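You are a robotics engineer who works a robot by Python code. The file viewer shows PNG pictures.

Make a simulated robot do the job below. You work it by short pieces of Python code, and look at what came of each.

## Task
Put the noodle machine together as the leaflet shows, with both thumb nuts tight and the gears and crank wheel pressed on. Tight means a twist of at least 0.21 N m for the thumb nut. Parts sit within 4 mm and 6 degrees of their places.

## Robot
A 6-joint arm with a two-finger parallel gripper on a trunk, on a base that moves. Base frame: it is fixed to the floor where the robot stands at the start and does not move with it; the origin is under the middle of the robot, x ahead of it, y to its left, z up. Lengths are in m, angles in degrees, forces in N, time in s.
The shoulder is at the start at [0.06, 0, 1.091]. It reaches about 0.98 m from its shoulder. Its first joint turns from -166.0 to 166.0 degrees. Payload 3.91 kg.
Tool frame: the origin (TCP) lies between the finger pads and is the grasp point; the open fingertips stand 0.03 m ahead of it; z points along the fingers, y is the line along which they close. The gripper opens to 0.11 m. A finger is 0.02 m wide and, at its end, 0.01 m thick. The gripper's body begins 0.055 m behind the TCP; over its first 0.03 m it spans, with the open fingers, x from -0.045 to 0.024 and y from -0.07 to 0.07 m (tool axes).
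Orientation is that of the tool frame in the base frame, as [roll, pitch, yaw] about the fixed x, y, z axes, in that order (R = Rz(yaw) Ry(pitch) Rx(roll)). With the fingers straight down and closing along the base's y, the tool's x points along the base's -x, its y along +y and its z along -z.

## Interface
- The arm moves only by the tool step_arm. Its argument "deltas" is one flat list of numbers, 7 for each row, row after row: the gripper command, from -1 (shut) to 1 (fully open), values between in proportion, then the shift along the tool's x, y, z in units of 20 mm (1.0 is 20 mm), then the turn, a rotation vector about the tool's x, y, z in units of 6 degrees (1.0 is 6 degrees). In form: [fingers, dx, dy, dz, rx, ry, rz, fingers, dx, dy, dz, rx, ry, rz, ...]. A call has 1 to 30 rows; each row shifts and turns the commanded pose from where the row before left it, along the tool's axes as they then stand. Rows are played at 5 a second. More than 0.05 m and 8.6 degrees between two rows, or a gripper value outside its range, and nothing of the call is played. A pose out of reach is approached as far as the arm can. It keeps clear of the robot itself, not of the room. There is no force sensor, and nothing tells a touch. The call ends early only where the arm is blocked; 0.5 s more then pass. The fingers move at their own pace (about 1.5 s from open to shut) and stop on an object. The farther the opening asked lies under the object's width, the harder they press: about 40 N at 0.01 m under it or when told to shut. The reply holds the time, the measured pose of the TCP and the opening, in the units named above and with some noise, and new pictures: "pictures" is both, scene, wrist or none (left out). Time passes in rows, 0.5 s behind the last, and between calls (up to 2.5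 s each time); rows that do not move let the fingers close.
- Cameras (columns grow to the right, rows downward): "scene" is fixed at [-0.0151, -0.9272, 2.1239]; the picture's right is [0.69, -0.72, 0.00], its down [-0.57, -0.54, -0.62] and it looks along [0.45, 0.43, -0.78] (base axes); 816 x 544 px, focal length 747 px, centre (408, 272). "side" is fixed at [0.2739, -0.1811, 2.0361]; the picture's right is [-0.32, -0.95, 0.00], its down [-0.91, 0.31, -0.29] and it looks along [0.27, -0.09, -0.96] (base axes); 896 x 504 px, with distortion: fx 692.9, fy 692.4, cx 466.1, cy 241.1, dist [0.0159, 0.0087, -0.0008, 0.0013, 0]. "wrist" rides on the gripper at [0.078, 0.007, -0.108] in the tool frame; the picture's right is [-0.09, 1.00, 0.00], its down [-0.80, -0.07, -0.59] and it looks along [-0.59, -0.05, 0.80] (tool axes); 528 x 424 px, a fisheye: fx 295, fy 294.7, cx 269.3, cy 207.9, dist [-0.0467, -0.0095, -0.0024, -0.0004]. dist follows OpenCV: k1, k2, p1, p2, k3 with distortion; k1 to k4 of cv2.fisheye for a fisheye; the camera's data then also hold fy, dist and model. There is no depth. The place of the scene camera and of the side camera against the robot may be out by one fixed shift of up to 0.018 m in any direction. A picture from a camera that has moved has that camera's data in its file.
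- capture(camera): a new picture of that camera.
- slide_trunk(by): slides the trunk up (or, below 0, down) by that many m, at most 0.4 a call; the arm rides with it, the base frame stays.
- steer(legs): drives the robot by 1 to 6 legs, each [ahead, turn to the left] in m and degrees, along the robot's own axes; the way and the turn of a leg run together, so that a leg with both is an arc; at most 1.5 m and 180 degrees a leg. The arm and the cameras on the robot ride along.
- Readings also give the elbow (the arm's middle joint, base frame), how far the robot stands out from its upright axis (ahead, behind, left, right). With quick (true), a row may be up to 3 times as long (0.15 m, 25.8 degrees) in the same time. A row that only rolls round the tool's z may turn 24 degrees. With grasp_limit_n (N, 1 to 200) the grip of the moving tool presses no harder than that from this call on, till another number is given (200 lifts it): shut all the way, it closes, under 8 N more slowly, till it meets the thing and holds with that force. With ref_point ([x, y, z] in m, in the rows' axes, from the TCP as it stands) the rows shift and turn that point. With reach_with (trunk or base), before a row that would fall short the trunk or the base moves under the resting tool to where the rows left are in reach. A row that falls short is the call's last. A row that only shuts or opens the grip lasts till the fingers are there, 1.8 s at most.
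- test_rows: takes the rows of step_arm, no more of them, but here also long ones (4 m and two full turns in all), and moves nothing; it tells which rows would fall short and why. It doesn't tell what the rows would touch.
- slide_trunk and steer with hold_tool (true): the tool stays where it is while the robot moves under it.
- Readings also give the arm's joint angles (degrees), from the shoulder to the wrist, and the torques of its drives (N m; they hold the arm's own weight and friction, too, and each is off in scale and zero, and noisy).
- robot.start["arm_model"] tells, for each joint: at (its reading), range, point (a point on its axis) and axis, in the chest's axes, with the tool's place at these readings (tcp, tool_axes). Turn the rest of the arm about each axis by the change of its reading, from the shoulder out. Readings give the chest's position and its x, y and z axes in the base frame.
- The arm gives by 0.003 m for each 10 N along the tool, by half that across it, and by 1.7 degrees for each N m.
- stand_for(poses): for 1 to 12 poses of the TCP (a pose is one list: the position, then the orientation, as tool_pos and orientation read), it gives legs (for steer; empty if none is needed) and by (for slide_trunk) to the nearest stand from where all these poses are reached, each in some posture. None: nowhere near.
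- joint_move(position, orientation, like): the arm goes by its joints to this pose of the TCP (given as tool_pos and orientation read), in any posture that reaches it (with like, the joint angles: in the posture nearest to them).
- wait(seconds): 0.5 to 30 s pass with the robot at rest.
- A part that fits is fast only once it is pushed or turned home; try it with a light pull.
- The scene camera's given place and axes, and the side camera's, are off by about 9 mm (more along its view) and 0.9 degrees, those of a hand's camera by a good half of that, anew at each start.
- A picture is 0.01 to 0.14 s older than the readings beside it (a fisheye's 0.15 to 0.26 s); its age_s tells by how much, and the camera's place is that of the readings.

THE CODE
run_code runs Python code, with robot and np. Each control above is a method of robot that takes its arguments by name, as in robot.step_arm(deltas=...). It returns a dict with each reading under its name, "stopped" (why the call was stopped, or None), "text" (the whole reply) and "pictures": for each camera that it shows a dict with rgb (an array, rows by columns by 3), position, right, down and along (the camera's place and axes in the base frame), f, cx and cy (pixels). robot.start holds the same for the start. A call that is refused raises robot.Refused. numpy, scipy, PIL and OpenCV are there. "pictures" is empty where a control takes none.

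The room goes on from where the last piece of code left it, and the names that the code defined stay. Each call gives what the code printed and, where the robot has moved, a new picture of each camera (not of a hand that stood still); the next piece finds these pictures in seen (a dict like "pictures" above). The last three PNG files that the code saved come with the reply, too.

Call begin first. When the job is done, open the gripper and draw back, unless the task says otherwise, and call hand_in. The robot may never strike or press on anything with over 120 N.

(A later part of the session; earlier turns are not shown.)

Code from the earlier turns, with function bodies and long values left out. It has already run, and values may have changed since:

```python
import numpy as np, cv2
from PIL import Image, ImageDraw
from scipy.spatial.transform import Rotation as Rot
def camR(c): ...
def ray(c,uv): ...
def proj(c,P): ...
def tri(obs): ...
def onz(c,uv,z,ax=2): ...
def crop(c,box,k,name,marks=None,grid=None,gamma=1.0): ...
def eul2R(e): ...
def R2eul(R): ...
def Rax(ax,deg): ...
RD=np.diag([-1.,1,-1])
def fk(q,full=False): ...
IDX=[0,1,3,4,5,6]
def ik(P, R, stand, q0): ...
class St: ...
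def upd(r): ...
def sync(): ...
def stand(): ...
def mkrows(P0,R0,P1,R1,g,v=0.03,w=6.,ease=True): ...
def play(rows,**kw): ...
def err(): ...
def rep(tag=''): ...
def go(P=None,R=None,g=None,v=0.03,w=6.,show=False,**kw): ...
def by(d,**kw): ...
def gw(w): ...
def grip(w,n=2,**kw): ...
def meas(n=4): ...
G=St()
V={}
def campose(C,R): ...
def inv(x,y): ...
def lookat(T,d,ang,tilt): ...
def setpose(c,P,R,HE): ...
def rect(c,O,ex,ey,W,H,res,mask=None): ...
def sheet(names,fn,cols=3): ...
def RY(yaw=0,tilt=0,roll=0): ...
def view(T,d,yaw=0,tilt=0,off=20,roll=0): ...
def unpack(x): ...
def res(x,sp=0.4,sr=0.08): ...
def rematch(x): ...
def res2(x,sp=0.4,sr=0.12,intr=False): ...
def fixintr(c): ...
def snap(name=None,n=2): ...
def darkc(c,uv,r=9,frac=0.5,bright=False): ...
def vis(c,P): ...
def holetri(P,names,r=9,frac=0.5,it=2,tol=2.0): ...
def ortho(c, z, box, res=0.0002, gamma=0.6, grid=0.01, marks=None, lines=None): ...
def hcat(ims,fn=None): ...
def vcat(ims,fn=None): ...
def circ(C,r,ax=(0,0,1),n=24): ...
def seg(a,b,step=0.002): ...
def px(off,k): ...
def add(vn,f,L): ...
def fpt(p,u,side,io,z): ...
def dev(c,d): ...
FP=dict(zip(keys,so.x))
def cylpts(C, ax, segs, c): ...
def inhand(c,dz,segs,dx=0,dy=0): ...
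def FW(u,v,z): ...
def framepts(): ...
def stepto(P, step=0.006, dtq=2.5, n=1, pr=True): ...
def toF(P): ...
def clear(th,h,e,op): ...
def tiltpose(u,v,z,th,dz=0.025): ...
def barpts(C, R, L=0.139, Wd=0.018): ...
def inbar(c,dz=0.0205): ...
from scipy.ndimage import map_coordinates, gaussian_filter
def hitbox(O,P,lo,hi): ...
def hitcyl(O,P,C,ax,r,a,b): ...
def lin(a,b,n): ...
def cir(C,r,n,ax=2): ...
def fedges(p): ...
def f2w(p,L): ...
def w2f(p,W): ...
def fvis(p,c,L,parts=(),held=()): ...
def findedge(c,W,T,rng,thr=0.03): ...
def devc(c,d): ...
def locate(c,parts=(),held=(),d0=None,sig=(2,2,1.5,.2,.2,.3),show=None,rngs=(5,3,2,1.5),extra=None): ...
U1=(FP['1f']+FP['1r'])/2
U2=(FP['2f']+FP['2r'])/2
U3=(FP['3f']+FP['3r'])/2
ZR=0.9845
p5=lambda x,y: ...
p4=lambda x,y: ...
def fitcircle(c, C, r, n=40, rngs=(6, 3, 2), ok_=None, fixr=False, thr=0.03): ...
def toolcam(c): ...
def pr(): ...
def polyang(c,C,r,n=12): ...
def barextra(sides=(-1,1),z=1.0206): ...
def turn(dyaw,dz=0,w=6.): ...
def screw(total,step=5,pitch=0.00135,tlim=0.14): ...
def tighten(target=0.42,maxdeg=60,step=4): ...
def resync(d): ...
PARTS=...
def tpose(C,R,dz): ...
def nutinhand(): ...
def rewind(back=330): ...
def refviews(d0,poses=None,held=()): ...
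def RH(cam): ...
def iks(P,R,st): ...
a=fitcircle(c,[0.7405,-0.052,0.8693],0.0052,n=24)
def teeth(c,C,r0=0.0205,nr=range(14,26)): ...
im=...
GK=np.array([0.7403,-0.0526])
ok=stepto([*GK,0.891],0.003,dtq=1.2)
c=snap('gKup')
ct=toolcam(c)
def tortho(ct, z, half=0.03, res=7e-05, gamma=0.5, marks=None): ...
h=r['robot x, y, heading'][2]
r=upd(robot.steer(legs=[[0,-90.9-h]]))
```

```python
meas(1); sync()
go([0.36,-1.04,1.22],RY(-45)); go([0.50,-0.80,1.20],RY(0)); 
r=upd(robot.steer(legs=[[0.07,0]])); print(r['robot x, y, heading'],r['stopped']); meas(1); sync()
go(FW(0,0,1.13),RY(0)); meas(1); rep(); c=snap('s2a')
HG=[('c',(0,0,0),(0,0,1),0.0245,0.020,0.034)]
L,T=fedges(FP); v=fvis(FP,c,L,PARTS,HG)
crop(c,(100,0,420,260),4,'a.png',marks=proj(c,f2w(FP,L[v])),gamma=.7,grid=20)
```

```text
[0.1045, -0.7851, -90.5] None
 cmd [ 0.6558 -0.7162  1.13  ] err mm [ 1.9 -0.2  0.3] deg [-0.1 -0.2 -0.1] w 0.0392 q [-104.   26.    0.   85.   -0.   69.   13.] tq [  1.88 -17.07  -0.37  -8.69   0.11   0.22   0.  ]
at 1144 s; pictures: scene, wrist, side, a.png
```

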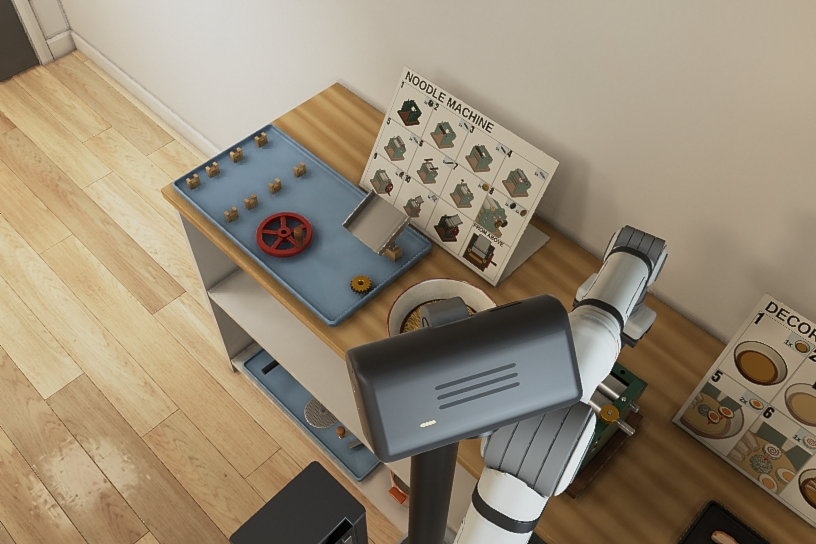

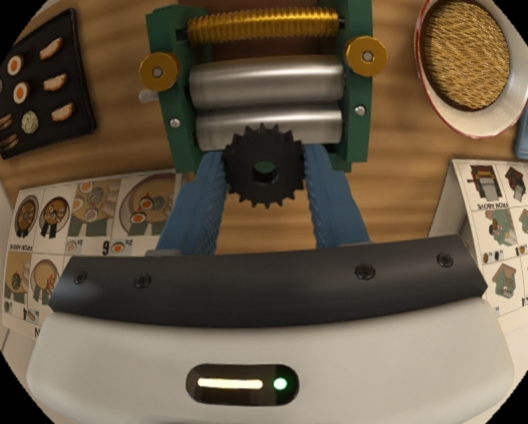

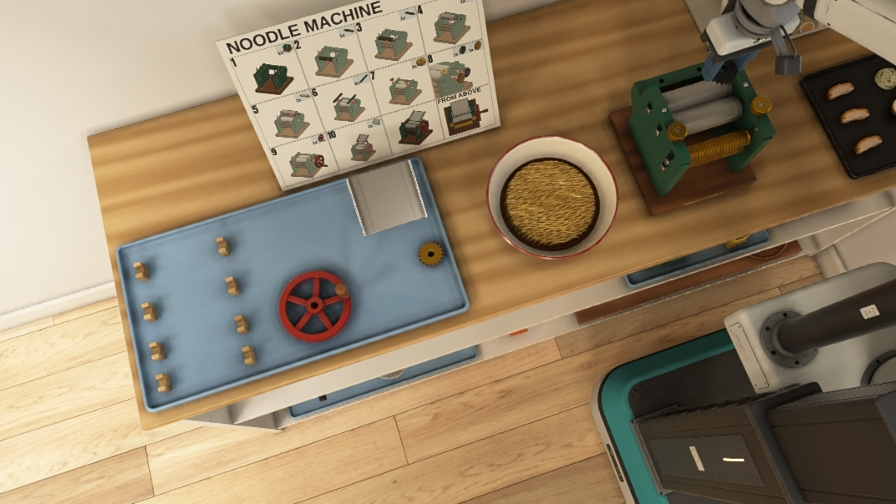

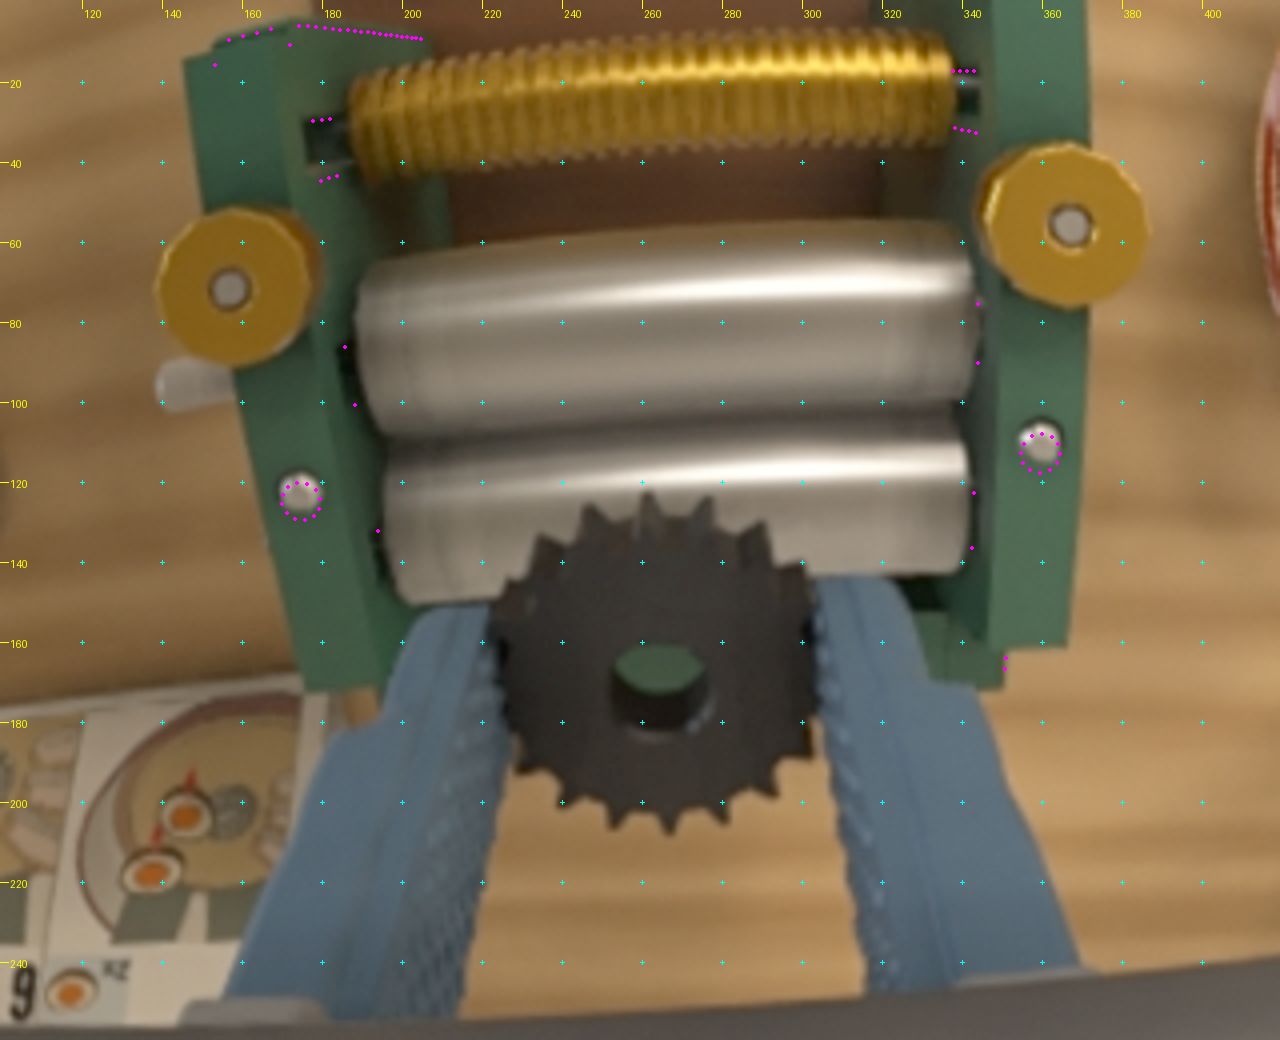

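```python
def RR(roll,spin=0): return Rax('z',FP['yaw'])@Rax('x',roll)@RD@Rax('z',spin)
path=[(FW(0,-0.15,1.13),RR(0)),(FW(0.01,-0.155,1.09),RR(45)),(FW(U3,-0.16,1.03),RR(80)),(FW(U3,-0.16,ZR),RR(90))]
q=G.q
for P,R in path+[(FW(U3,-0.112,ZR),RR(90)),(FW(U2,-0.17,ZR),RR(90))]:
    q,e=ik(P,R,stand(),q); print(q.round(),round(e,1),fk(q,True)[2][[3,5]]@Rax('z',stand()[2]).T+[stand()[0],stand()[1],stand()[3]])
for P,R in path: go(P,R,w=5)
meas(1); rep(); c=snap('gk0')
d=locate(c,PARTS,HG,sig=(3,3,3,.3,.3,.3),show=('a.png',(60,0,460,260),4))
```

```text
[-88.  23.   0.  90.  -0.  67.  -1.] 0.0 [[ 0.2977 -0.8524  1.4431]
 [ 0.6534 -0.8662  1.335 ]]
[-73.  33.   0.  90.  44.  77. -34.] 0.0 [[ 0.3448 -0.9186  1.4047]
 [ 0.661  -1.0162  1.235 ]]
[-68.  51.   0.  86.  67.  97. -51.] 0.0 [[ 0.4156 -0.9724  1.3122]
 [ 0.6732 -1.0784  1.0657]]
[-68.  60.   0.  84.  72. 103. -56.] 0.0 [[ 0.4421 -0.9851  1.2597]
 [ 0.6732 -1.0815  0.9846]]
[-72.  58.   0.  88.  75. 100. -57.] 0.0 [[ 0.4471 -0.9582  1.2696]
 [ 0.6739 -1.0335  0.9846]]
[-65.  56.   0.  92.  69. 102. -61.] 0.0 [[ 0.4264 -0.9951  1.2803]
 [ 0.6307 -1.0908  0.9846]]
 cmd [ 0.6764 -0.8765  0.9845] err mm [-2.  -0.4  0.1] deg [ 0.    0.2  -0.39] w 0.0392 q [-68.  60.   0.  84.  72. 103. -55.] tq [  1.48 -22.52  -0.42  -5.36   1.     1.31   0.04]
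locate: true-cmd [ 0.01 -1.48 -0.11 -0.01  0.03 -0.  ] sd [0.48 1.03 0.52 0.3  0.28 0.29] n 21 mad 0.22
at 1153 s; pictures: scene, wrist, side, a.png
```

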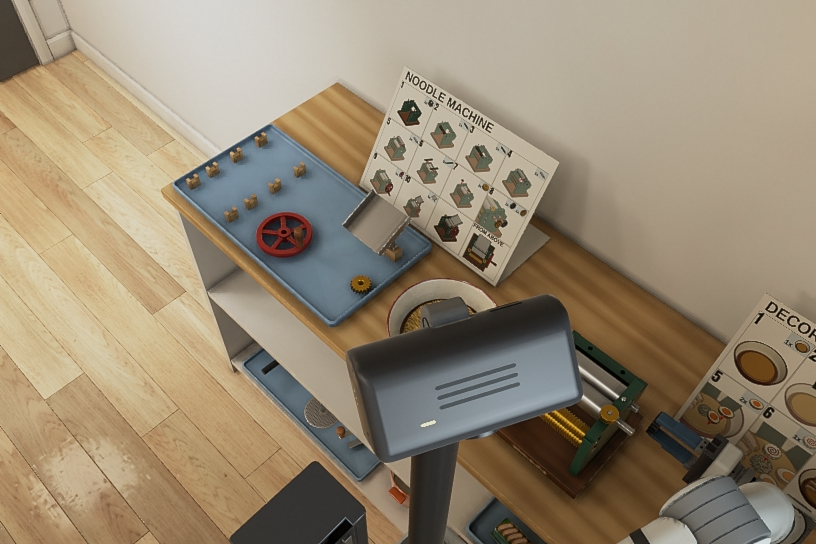

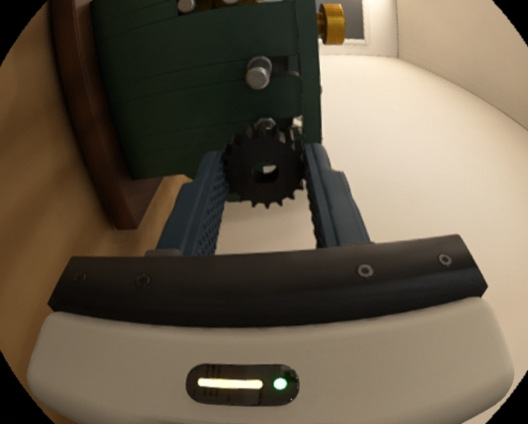

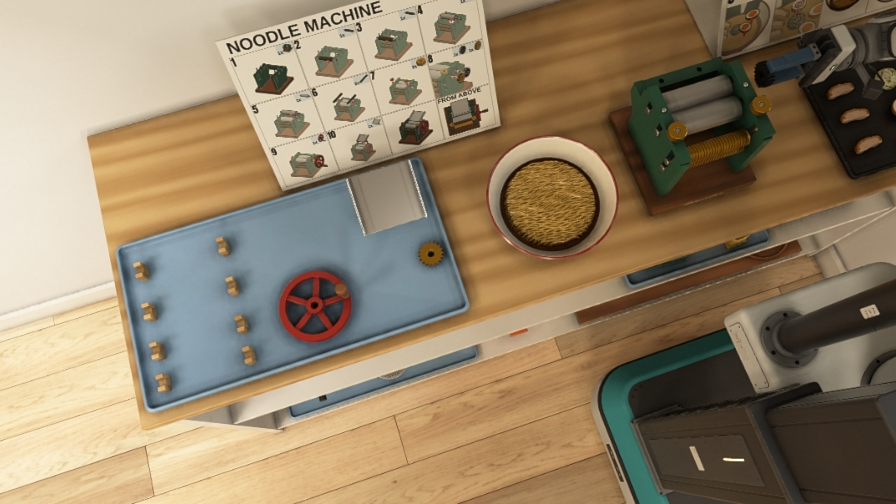

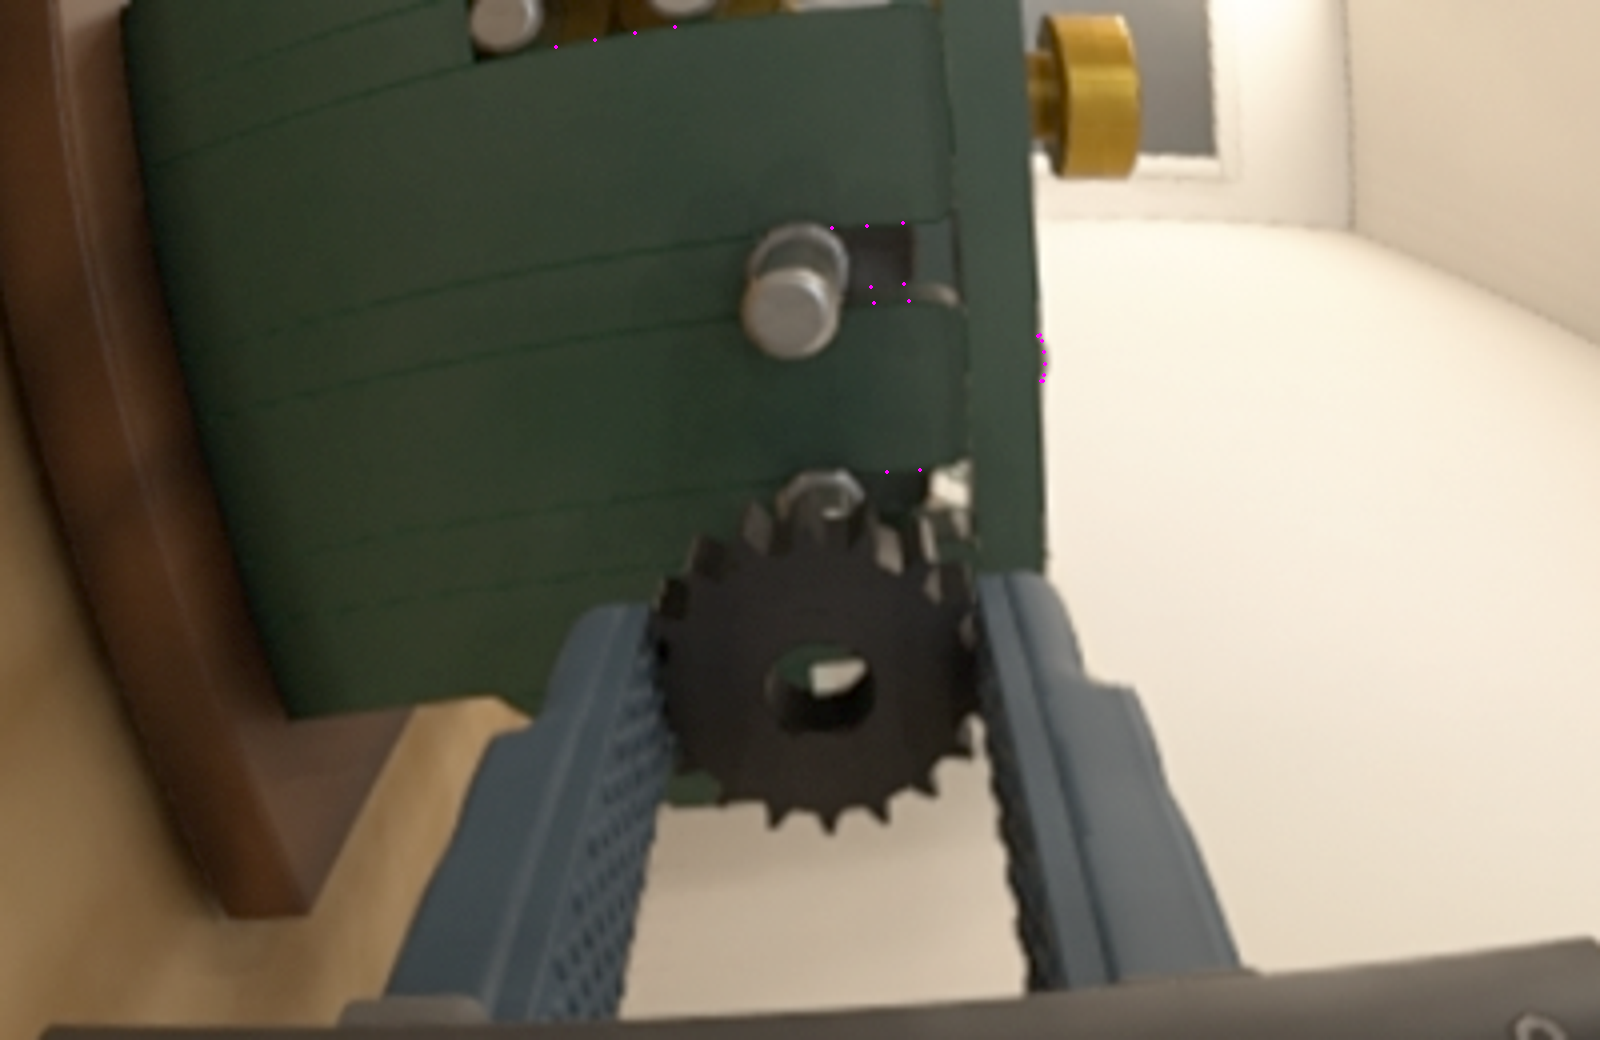

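```python
import inspect
meas(2); pr(); print(toF(G.P), G.q, G.g)
c=snap('g_a',3)
U1,U2,U3,ZR
def shaftmarks():
    M=[]
    vax=Rax('z',FP['yaw'])@np.array([0,1,0])
    M.append(circ(FW(U2,-0.116,ZR),0.005,vax,12)); M.append(circ(FW(U3,-0.096,ZR),0.005,vax,12))
    M.append(circ(FW(U2,-0.083,ZR),0.007,vax,12)); M.append(circ(FW(U3,-0.083,ZR),0.007,vax,12))
    return np.concatenate(M)
crop(c,(0,0,528,424),2,'a.png',gamma=.7)
crop(c,(170,80,370,240),5,'b.png',marks=proj(c,shaftmarks()),gamma=.6)
s=robot.capture(camera='side')['pictures']['side']; Image.fromarray(s['rgb']).save('c.png')
```

```text
[ 0.6764 -0.8765  0.9845] e [-2.  -0.3  0.2] a [ 0.   0.2 -0.4] tq [  1.8  -22.4   -5.32   1.02   1.34   0.07] w 0.0392
[ 0.0231 -0.16    0.9845] [-67.7  59.6   0.   84.   72.5 102.6 -55.4] -1.0
at 1154 s; pictures: scene, wrist, side, a.png, b.png, c.png
```

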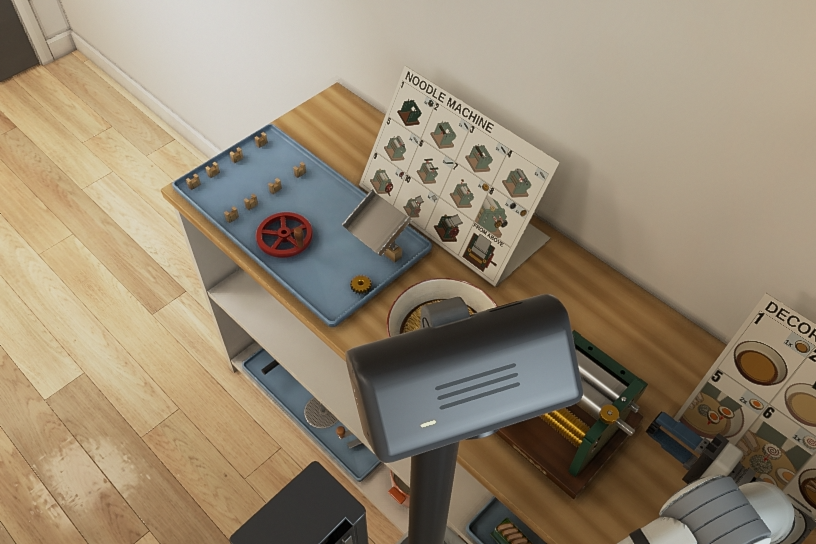

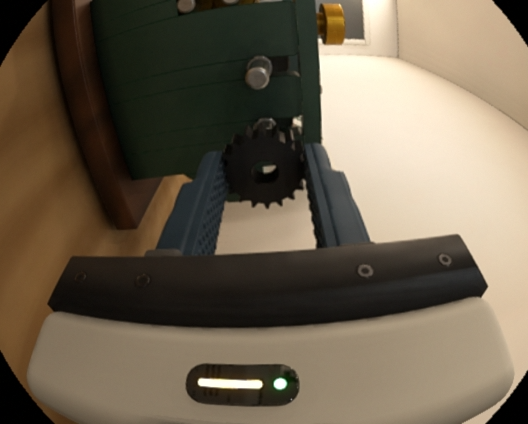

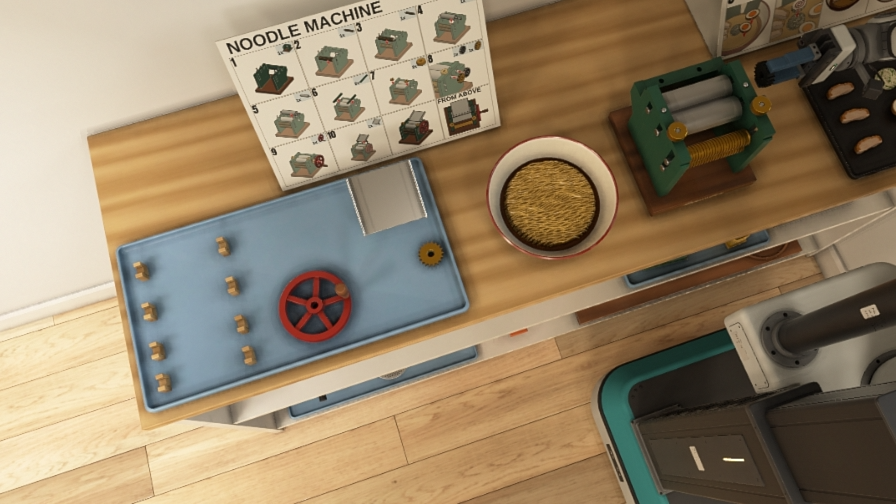

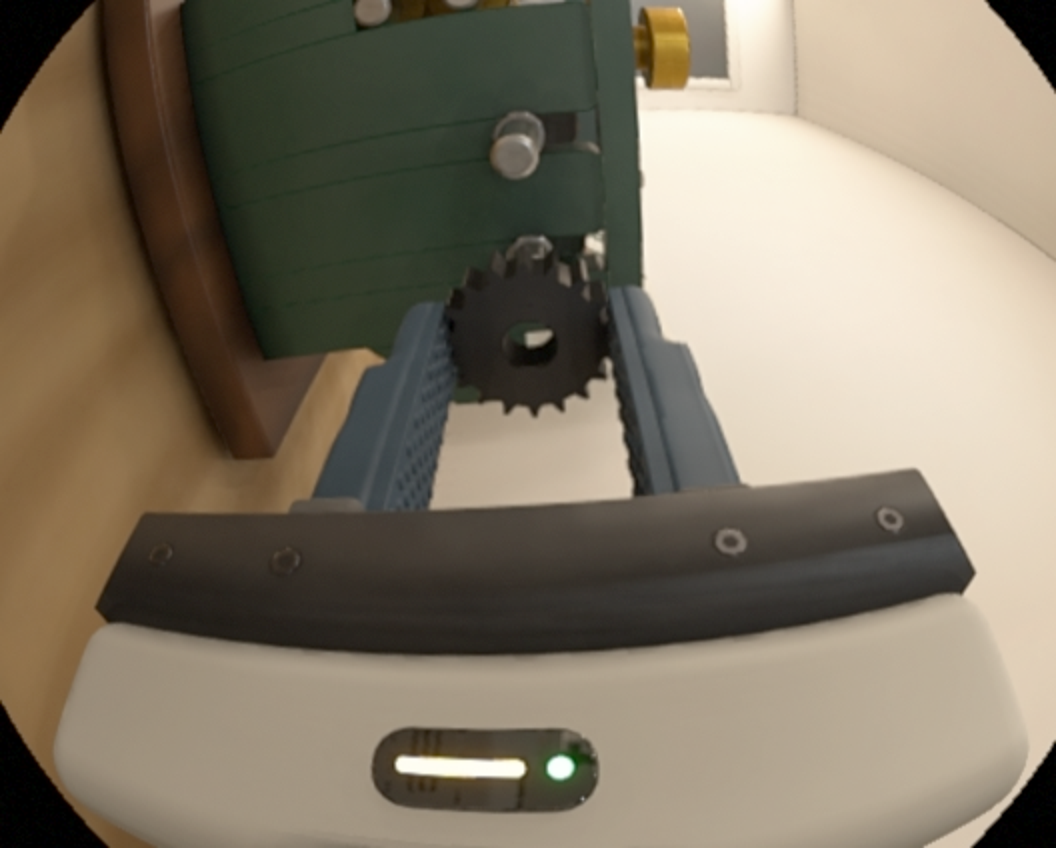

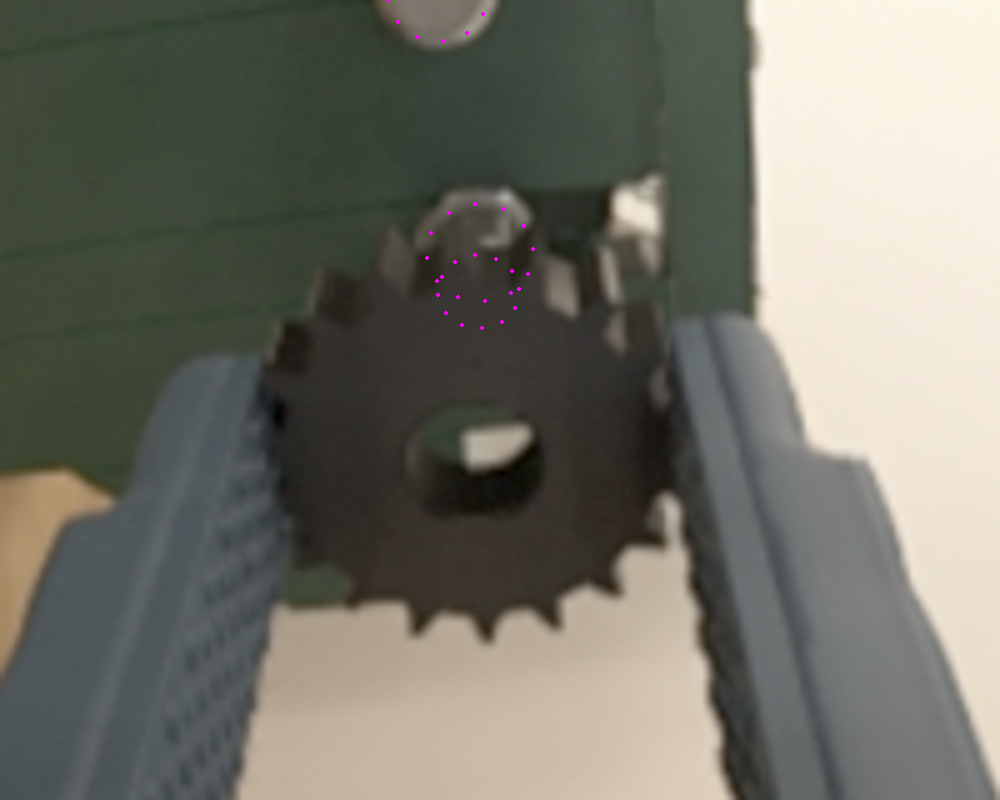

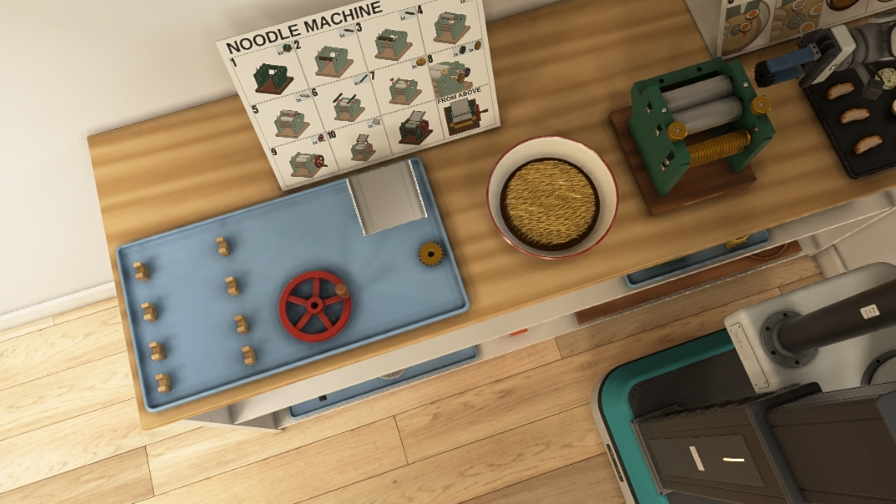

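```python
R90=RR(90)
names=[]
for i,(du,dv,dz) in enumerate([(0.02,0,0),(0.02,0,0.025),(0.02,0,-0.015),(0.02,0.012,0.0)]):
    go(FW(U3+du,-0.16+dv,ZR+dz),R90,v=0.01); meas(1); c=snap('g_b%d'%i,3); names.append('g_b%d'%i); pr()
go(FW(U3,-0.16,ZR),R90,v=0.01)
ims=[]
for n in names:
    c=V[n]; m=proj(c,shaftmarks()); cx,cy=m.mean(0)
    ims.append(crop(c,(cx-45,cy-60,cx+45,cy+60),5,None,marks=m,gamma=.6))
hcat(ims,'a.png')
```

```text
[ 0.6964 -0.8769  0.9845] e [-0.   0.2 -0.5] a [ 0.   0.2 -0.4] tq [  1.49 -22.96  -5.68   1.1    1.3    0.07] w 0.0392
[ 0.6964 -0.8769  1.0095] e [ 0.8 -1.1 -0.2] a [ 0.   0.2 -0.4] tq [  1.5  -22.25  -6.05   1.09   1.25   0.07] w 0.0392
[ 0.6964 -0.8769  0.9695] e [-0.   1.5  0.9] a [ 0.   0.2 -0.4] tq [  1.31 -23.18  -5.38   1.11   1.3    0.09] w 0.0392
[ 0.6966 -0.8649  0.9845] e [-0.5  1.7  0.5] a [ 0.   0.2 -0.4] tq [  1.63 -22.65  -5.7    1.04   1.33   0.05] w 0.0392
at 1163 s; pictures: scene, wrist, side, a.png
```

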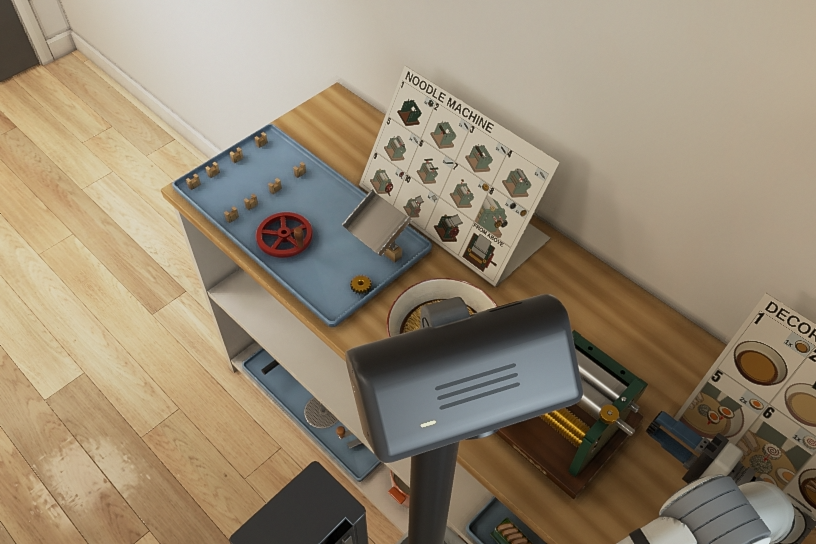

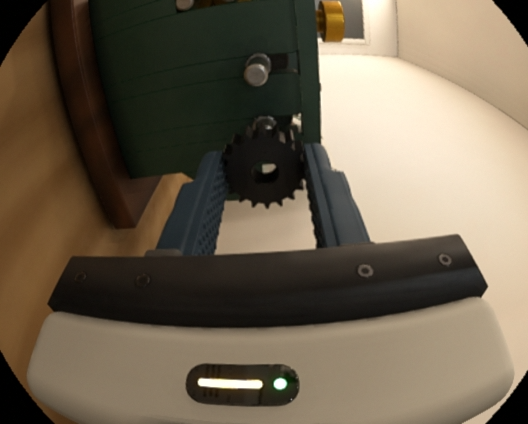

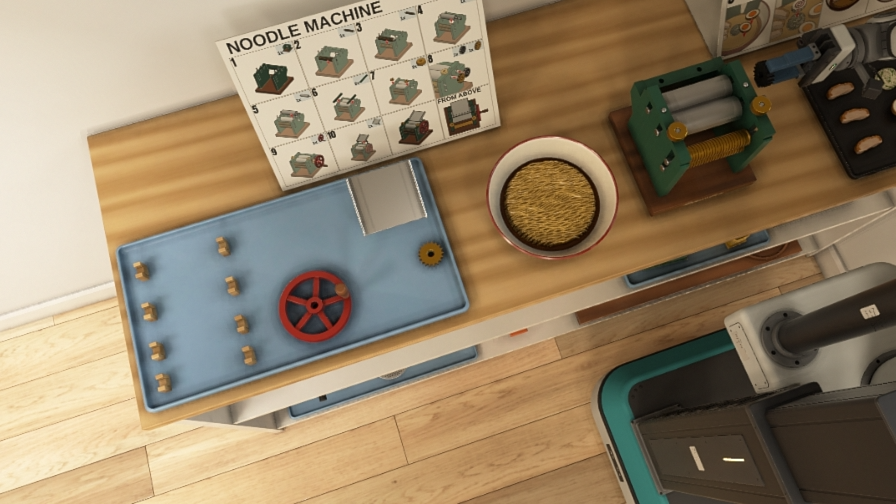

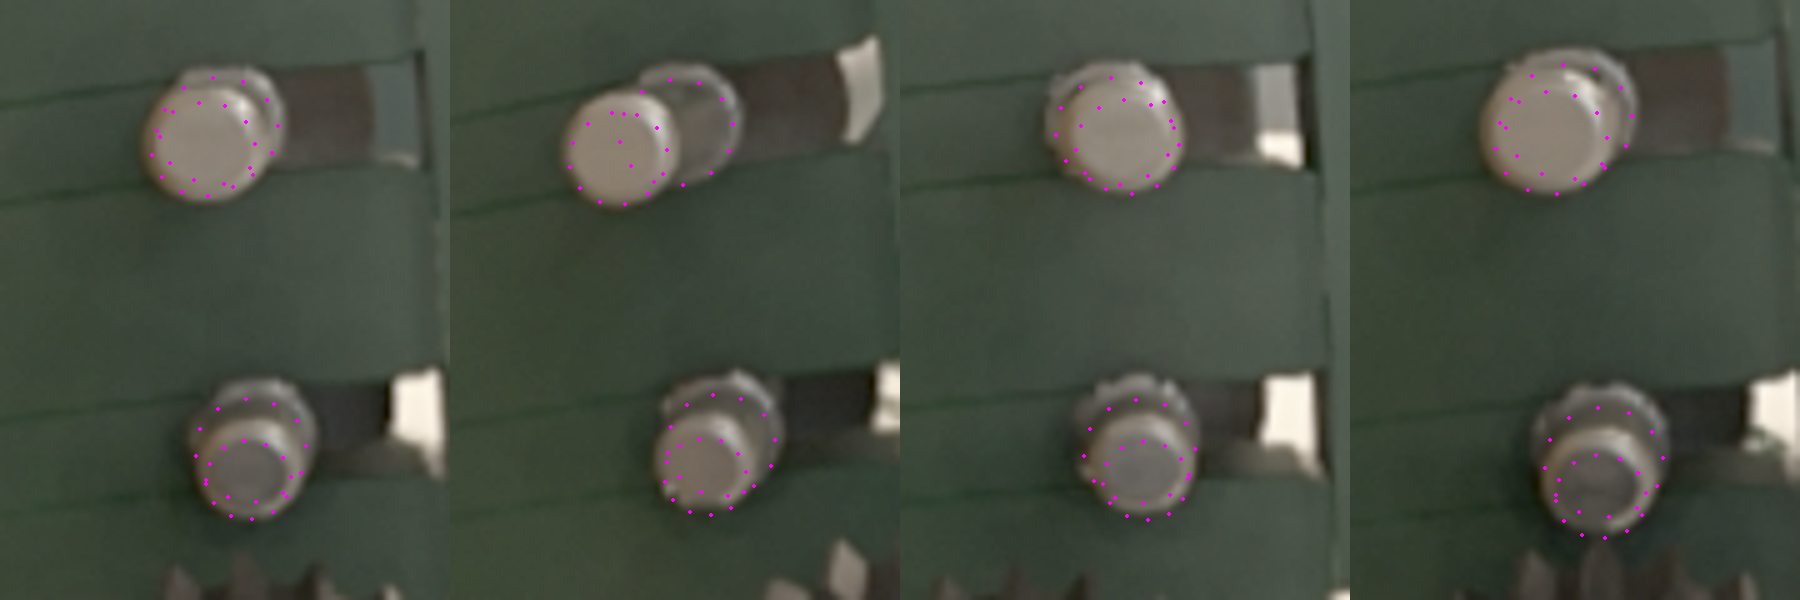

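```python
pk={'L':[(205,146),(165,152),(223,141),(192,134)],'S':[(245,473),(250,468),(243,470),(247,489)]}
offs=[]
for n in names:
    c=V[n]; m=proj(c,shaftmarks()); cx,cy=m.mean(0); offs.append((int(cx-45),int(cy-60)))
for k in pk:
    obs=[(V[n],px(o,5)(*p)) for n,o,p in zip(names,offs,pk[k])]
    P,res=tri(obs); print(k,toF(P),res)
def framecam(c):
    # camera posed in a frame where z=-v (toward the hand), x=u, y=z_world
    cc=dict(c); Rf=Rax('z',FP['yaw']); M=np.array([[1,0,0],[0,0,1],[0,-1,0]])@Rf.T
    cc['position']=M@(c['position']-np.array([FP['X'],FP['Y'],0]))
    for k in ['right','down','along']: cc[k]=M@np.array(c[k])
    return cc
for n in names:
    cf=framecam(V[n])
    for u,vt in [(U2,0.117),(U3,0.096)]:
        print(n,fitcircle(cf,[u,ZR,vt],0.006,rngs=(3,2,1.5)))
for n in names+['g_a']:
    d=locate(V[n],PARTS,HG,sig=(3,3,3,.3,.3,.3))
ct=toolcam(V['g_a'])
print(fitcircle(ct,[0,0,0.0215],0.007,rngs=(3,2,1.5),thr=0.01))
tortho(ct,0.0215,marks=np.r_[circ([0.0003,0,0],0.006),circ([0.0003,0,0],0.0225,n=18)],gamma=.4).save('a.png')
```

```text
L [-0.0198 -0.1154  0.9842] [array([-1.1, -0.6]), array([0. , 0.1]), array([ 0.1, -0. ]), array([1. , 0.5])]
S [ 0.0216 -0.0972  0.9843] [array([-0. , -0.3]), array([-0. ,  0.1]), array([0.1, 0.4]), array([-0. , -0.2])]
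g_b0 (array([-0.0198,  0.9849,  0.117 ]), np.float64(0.005983502014091035), 37, 0.04)
g_b0 (array([0.0217, 0.9849, 0.096 ]), np.float64(0.0062332589591161235), 40, 0.05)
g_b1 (array([-0.0203,  0.9852,  0.117 ]), np.float64(0.005932820256877234), 39, 0.12)
g_b1 (array([0.0212, 0.9848, 0.096 ]), np.float64(0.006107486037645448), 40, 0.07)
g_b2 (array([-0.0201,  0.9845,  0.117 ]), np.float64(0.005323686534044448), 35, 0.1)
g_b2 (array([0.0221, 0.9837, 0.096 ]), np.float64(0.004987358121027794), 36, 0.08)
g_b3 (array([-0.0205,  0.9845,  0.117 ]), np.float64(0.0060259781443639466), 39, 0.04)
g_b3 (array([0.0222, 0.9837, 0.096 ]), np.float64(0.0049780315666146865), 40, 0.12)
locate: true-cmd [ 0.92 -0.48 -0.46 -0.02 -0.03  0.01] sd [0.52 1.34 0.51 0.3  0.25 0.29] n 27 mad 0.27
locate: true-cmd [ 1.24 -0.09  2.08 -0.75  0.03 -0.08] sd [0.53 1.3  0.37 0.11 0.3  0.32] n 35 mad 0.14
locate: true-cmd [ 1.76  0.15 -0.63  0.37  0.04 -0.01] sd [0.53 1.24 0.56 0.24 0.27 0.29] n 25 mad 0.26
locate: true-cmd [ 1.64  0.89 -0.08  0.01  0.07 -0.06] sd [0.48 1.22 0.51 0.3  0.31 0.31] n 24 mad 0.35
locate: true-cmd [ 0.02 -1.41  0.04 -0.    0.02 -0.02] sd [0.48 0.98 0.52 0.3  0.28 0.3 ] n 21 mad 0.2
(array([-0.0005,  0.0001,  0.0215]), np.float64(0.006775009387936882), 36, 0.08)
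at 1163 s; pictures: a.png
```

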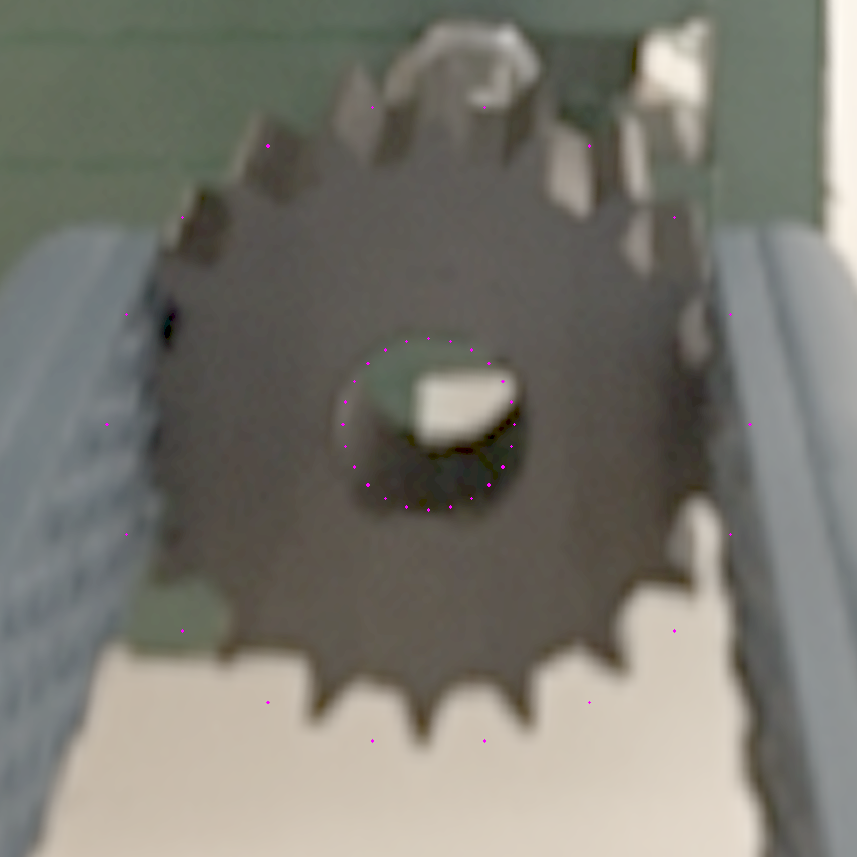

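```python
US,UL=0.0218,-0.0201
go(FW(US,-0.16,ZR),R90,v=0.005)
go(FW(US,-0.133,ZR),R90,v=0.006); meas(2); pr()
c=snap('g_c',3); cf=framecam(c)
print(fitcircle(cf,[UL,ZR,0.115],0.006,rngs=(3,2,1.5)))
for n in names: print(fitcircle(framecam(V[n]),[UL,ZR,0.115],0.006,rngs=(3,2,1.5),fixr=True),fitcircle(framecam(V[n]),[US,ZR,0.096],0.006,rngs=(3,2,1.5),fixr=True))
crop(c,(170,20,370,240),4,'a.png',marks=proj(c,shaftmarks()),gamma=.6)
```

```text
[ 0.6755 -0.8495  0.9845] e [0.1 0.3 0.7] a [ 0.   0.2 -0.4] tq [  1.53 -22.05  -5.23   1.     1.36   0.04] w 0.0392
(array([-0.0203,  0.9844,  0.115 ]), np.float64(0.006033156437739289), 40, 0.06)
(array([-0.0196,  0.9848,  0.115 ]), np.float64(0.006008006274469407), 37, 0.07) (array([0.0217, 0.9849, 0.096 ]), np.float64(0.006228882889540224), 40, 0.05)
(array([-0.0202,  0.9848,  0.115 ]), np.float64(0.00600114483002015), 39, 0.13) (array([0.0212, 0.9848, 0.096 ]), np.float64(0.0060109727987719), 40, 0.13)
(array([-0.0204,  0.984 ,  0.115 ]), np.float64(0.005996873206598344), 36, 0.07) (array([0.0209, 0.9842, 0.096 ]), np.float64(0.006174749158147051), 40, 0.04)
(array([-0.0204,  0.9844,  0.115 ]), np.float64(0.006102870389638637), 39, 0.04) (array([0.0211, 0.9845, 0.096 ]), np.float64(0.006225409713561389), 40, 0.05)
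at 1167 s; pictures: scene, wrist, side, a.png
```

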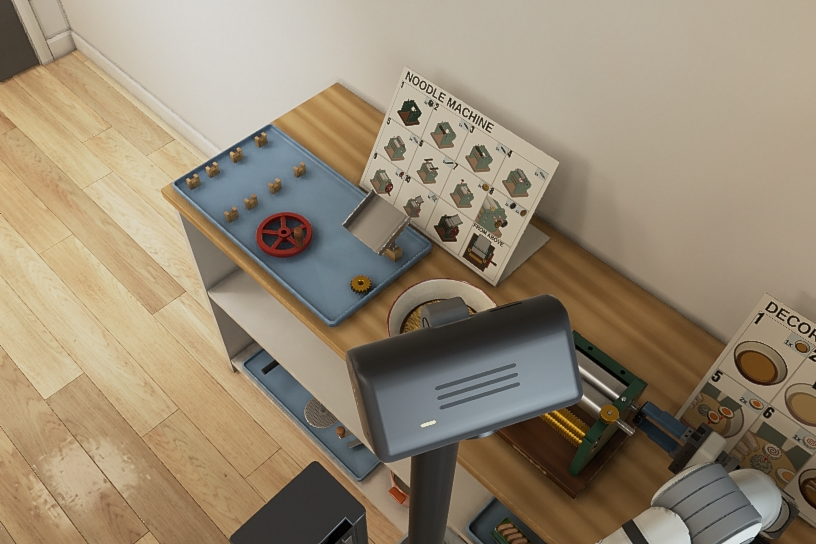

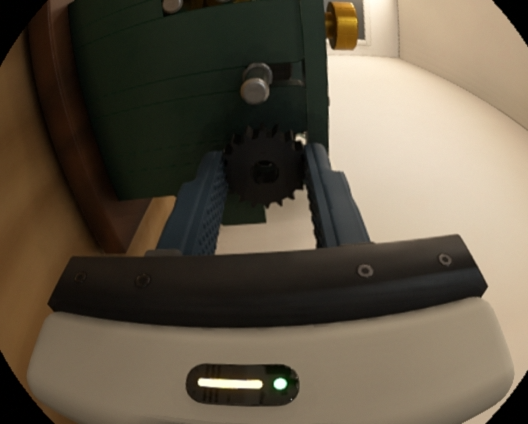

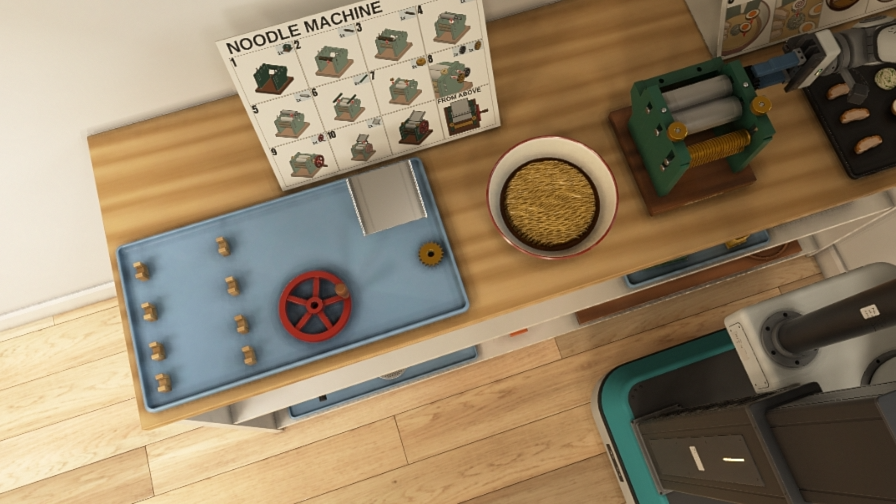

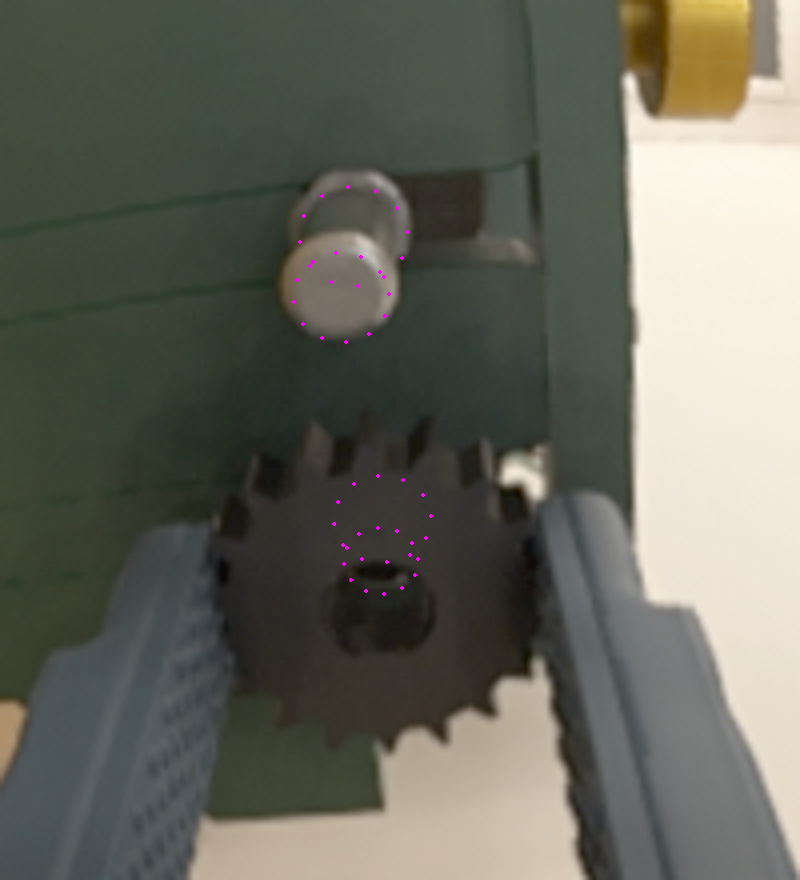

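```python
def jac(q,tip=0.03):
    st=stand(); Rc=Rax('z',st[2]); P0,R0=fk(q); P0=P0+R0[:,2]*tip; J=[]
    for i in IDX:
        dq=np.array(q,float); dq[i]+=0.01; P,R=fk(dq); P=P+R[:,2]*tip
        J.append(np.r_[Rc@(P-P0),Rc@Rot.from_matrix(R@R0.T).as_rotvec()]/np.radians(0.01))
    return np.array(J)
def force(t0,tip=0.03):
    # force that the hand puts on the world (world axes)
    J=jac(G.q,tip); dt=(G.tq-t0)[IDX]; w=1/np.array([.4,.5,.4,.1,.08,.05])
    F=np.linalg.lstsq(J[:,:3]*w[:,None],dt*w,rcond=None)[0]
    return F
def push(P,step,t0,fmax,axis,n=1,tip=0.03):
    P=np.array(P,float); P0=G.P.copy(); N=max(1,int(np.ceil(np.linalg.norm(P-P0)/step-1e-6)))
    for i in range(1,N+1):
        play(mkrows(G.P,G.R,P0+(P-P0)*i/N,G.R,G.g,v=max(0.002,step/2),ease=False)); meas(n); e,a=err(); F=force(t0,tip)
        print(toF(G.P).round(4),'e',e.round(1),'a',a.round(1),'F',F.round(1),'dtq',(G.tq-t0)[IDX].round(2),'w',G.w)
        if abs(F@np.array(axis))>fmax: print('limit'); return False
    return True
US=0.0214
go(FW(US,-0.132,ZR),R90,v=0.002); meas(3); t0=G.tq.copy(); print(t0)
push(FW(US,-0.114,ZR),0.002,t0,10,[0,1,0])
c=snap('g_d',3); cf=framecam(c)
print(fitcircle(cf,[UL,ZR,0.115],0.006,rngs=(5,3,2,1.5)))
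crop(c,(170,20,370,240),4,'a.png',marks=proj(c,shaftmarks()),gamma=.6)
```

```text
[  1.71   -22.0867  -0.5067  -5.2367   1.0267   1.34     0.0633]
[ 0.0214 -0.13    0.9845] e [ 0.5 -0.3  0.7] a [ 0.   0.2 -0.4] F [-0.1  0.2  0. ] dtq [-0.11 -0.02  0.06 -0.02  0.01 -0.  ] w 0.0392
[ 0.0214 -0.128   0.9845] e [0.4 0.1 0.8] a [ 0.   0.2 -0.4] F [-0.   0.4 -0.1] dtq [-0.23  0.14  0.11 -0.02 -0.01 -0.01] w 0.0392
[ 0.0214 -0.126   0.9845] e [0.6 0.3 0.7] a [ 0.   0.2 -0.4] F [-0.2  0.2 -0.1] dtq [-0.1   0.04  0.18 -0.04  0.   -0.  ] w 0.0392
[ 0.0214 -0.124   0.9845] e [-0.2 -1.4 -0.9] a [ 0.   0.2 -0.4] F [-0.3  0.4 -0.2] dtq [-0.21  0.44  0.19 -0.06  0.02 -0.02] w 0.0392
[ 0.0214 -0.122   0.9845] e [-0.   1.1  0.5] a [ 0.   0.2 -0.4] F [-0.1 -0.  -0.1] dtq [ 0.01  0.18  0.12 -0.03 -0.01 -0.04] w 0.0392
[ 0.0214 -0.12    0.9845] e [-0.4  0.2 -0.3] a [ 0.   0.2 -0.4] F [-0.2  0.3  0. ] dtq [-0.16  0.25 -0.   -0.03  0.04 -0.01] w 0.0392
[ 0.0214 -0.118   0.9845] e [0.5 0.9 0.6] a [ 0.   0.2 -0.4] F [-0.2  0.2 -0.3] dtq [-0.13  0.37 -0.11 -0.08 -0.02 -0.03] w 0.0392
[ 0.0214 -0.116   0.9845] e [0.3 0.2 0.2] a [-0.1  0.2 -0.3] F [1.9 1.9 0.3] dtq [-0.99  0.17 -0.47  0.42 -0.16  0.03] w 0.0392
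[ 0.0214 -0.114   0.9845] e [ 0.3 -1.4 -0.2] a [-0.1  0.2 -0.4] F [0.6 3.7 2.4] dtq [-2.08 -0.63 -0.17  0.45  0.42 -0.06] w 0.0392
(array([-0.0209,  0.9845,  0.115 ]), np.float64(0.006021148609447682), 40, 0.03)
at 1178 s; pictures: scene, wrist, side, a.png
```

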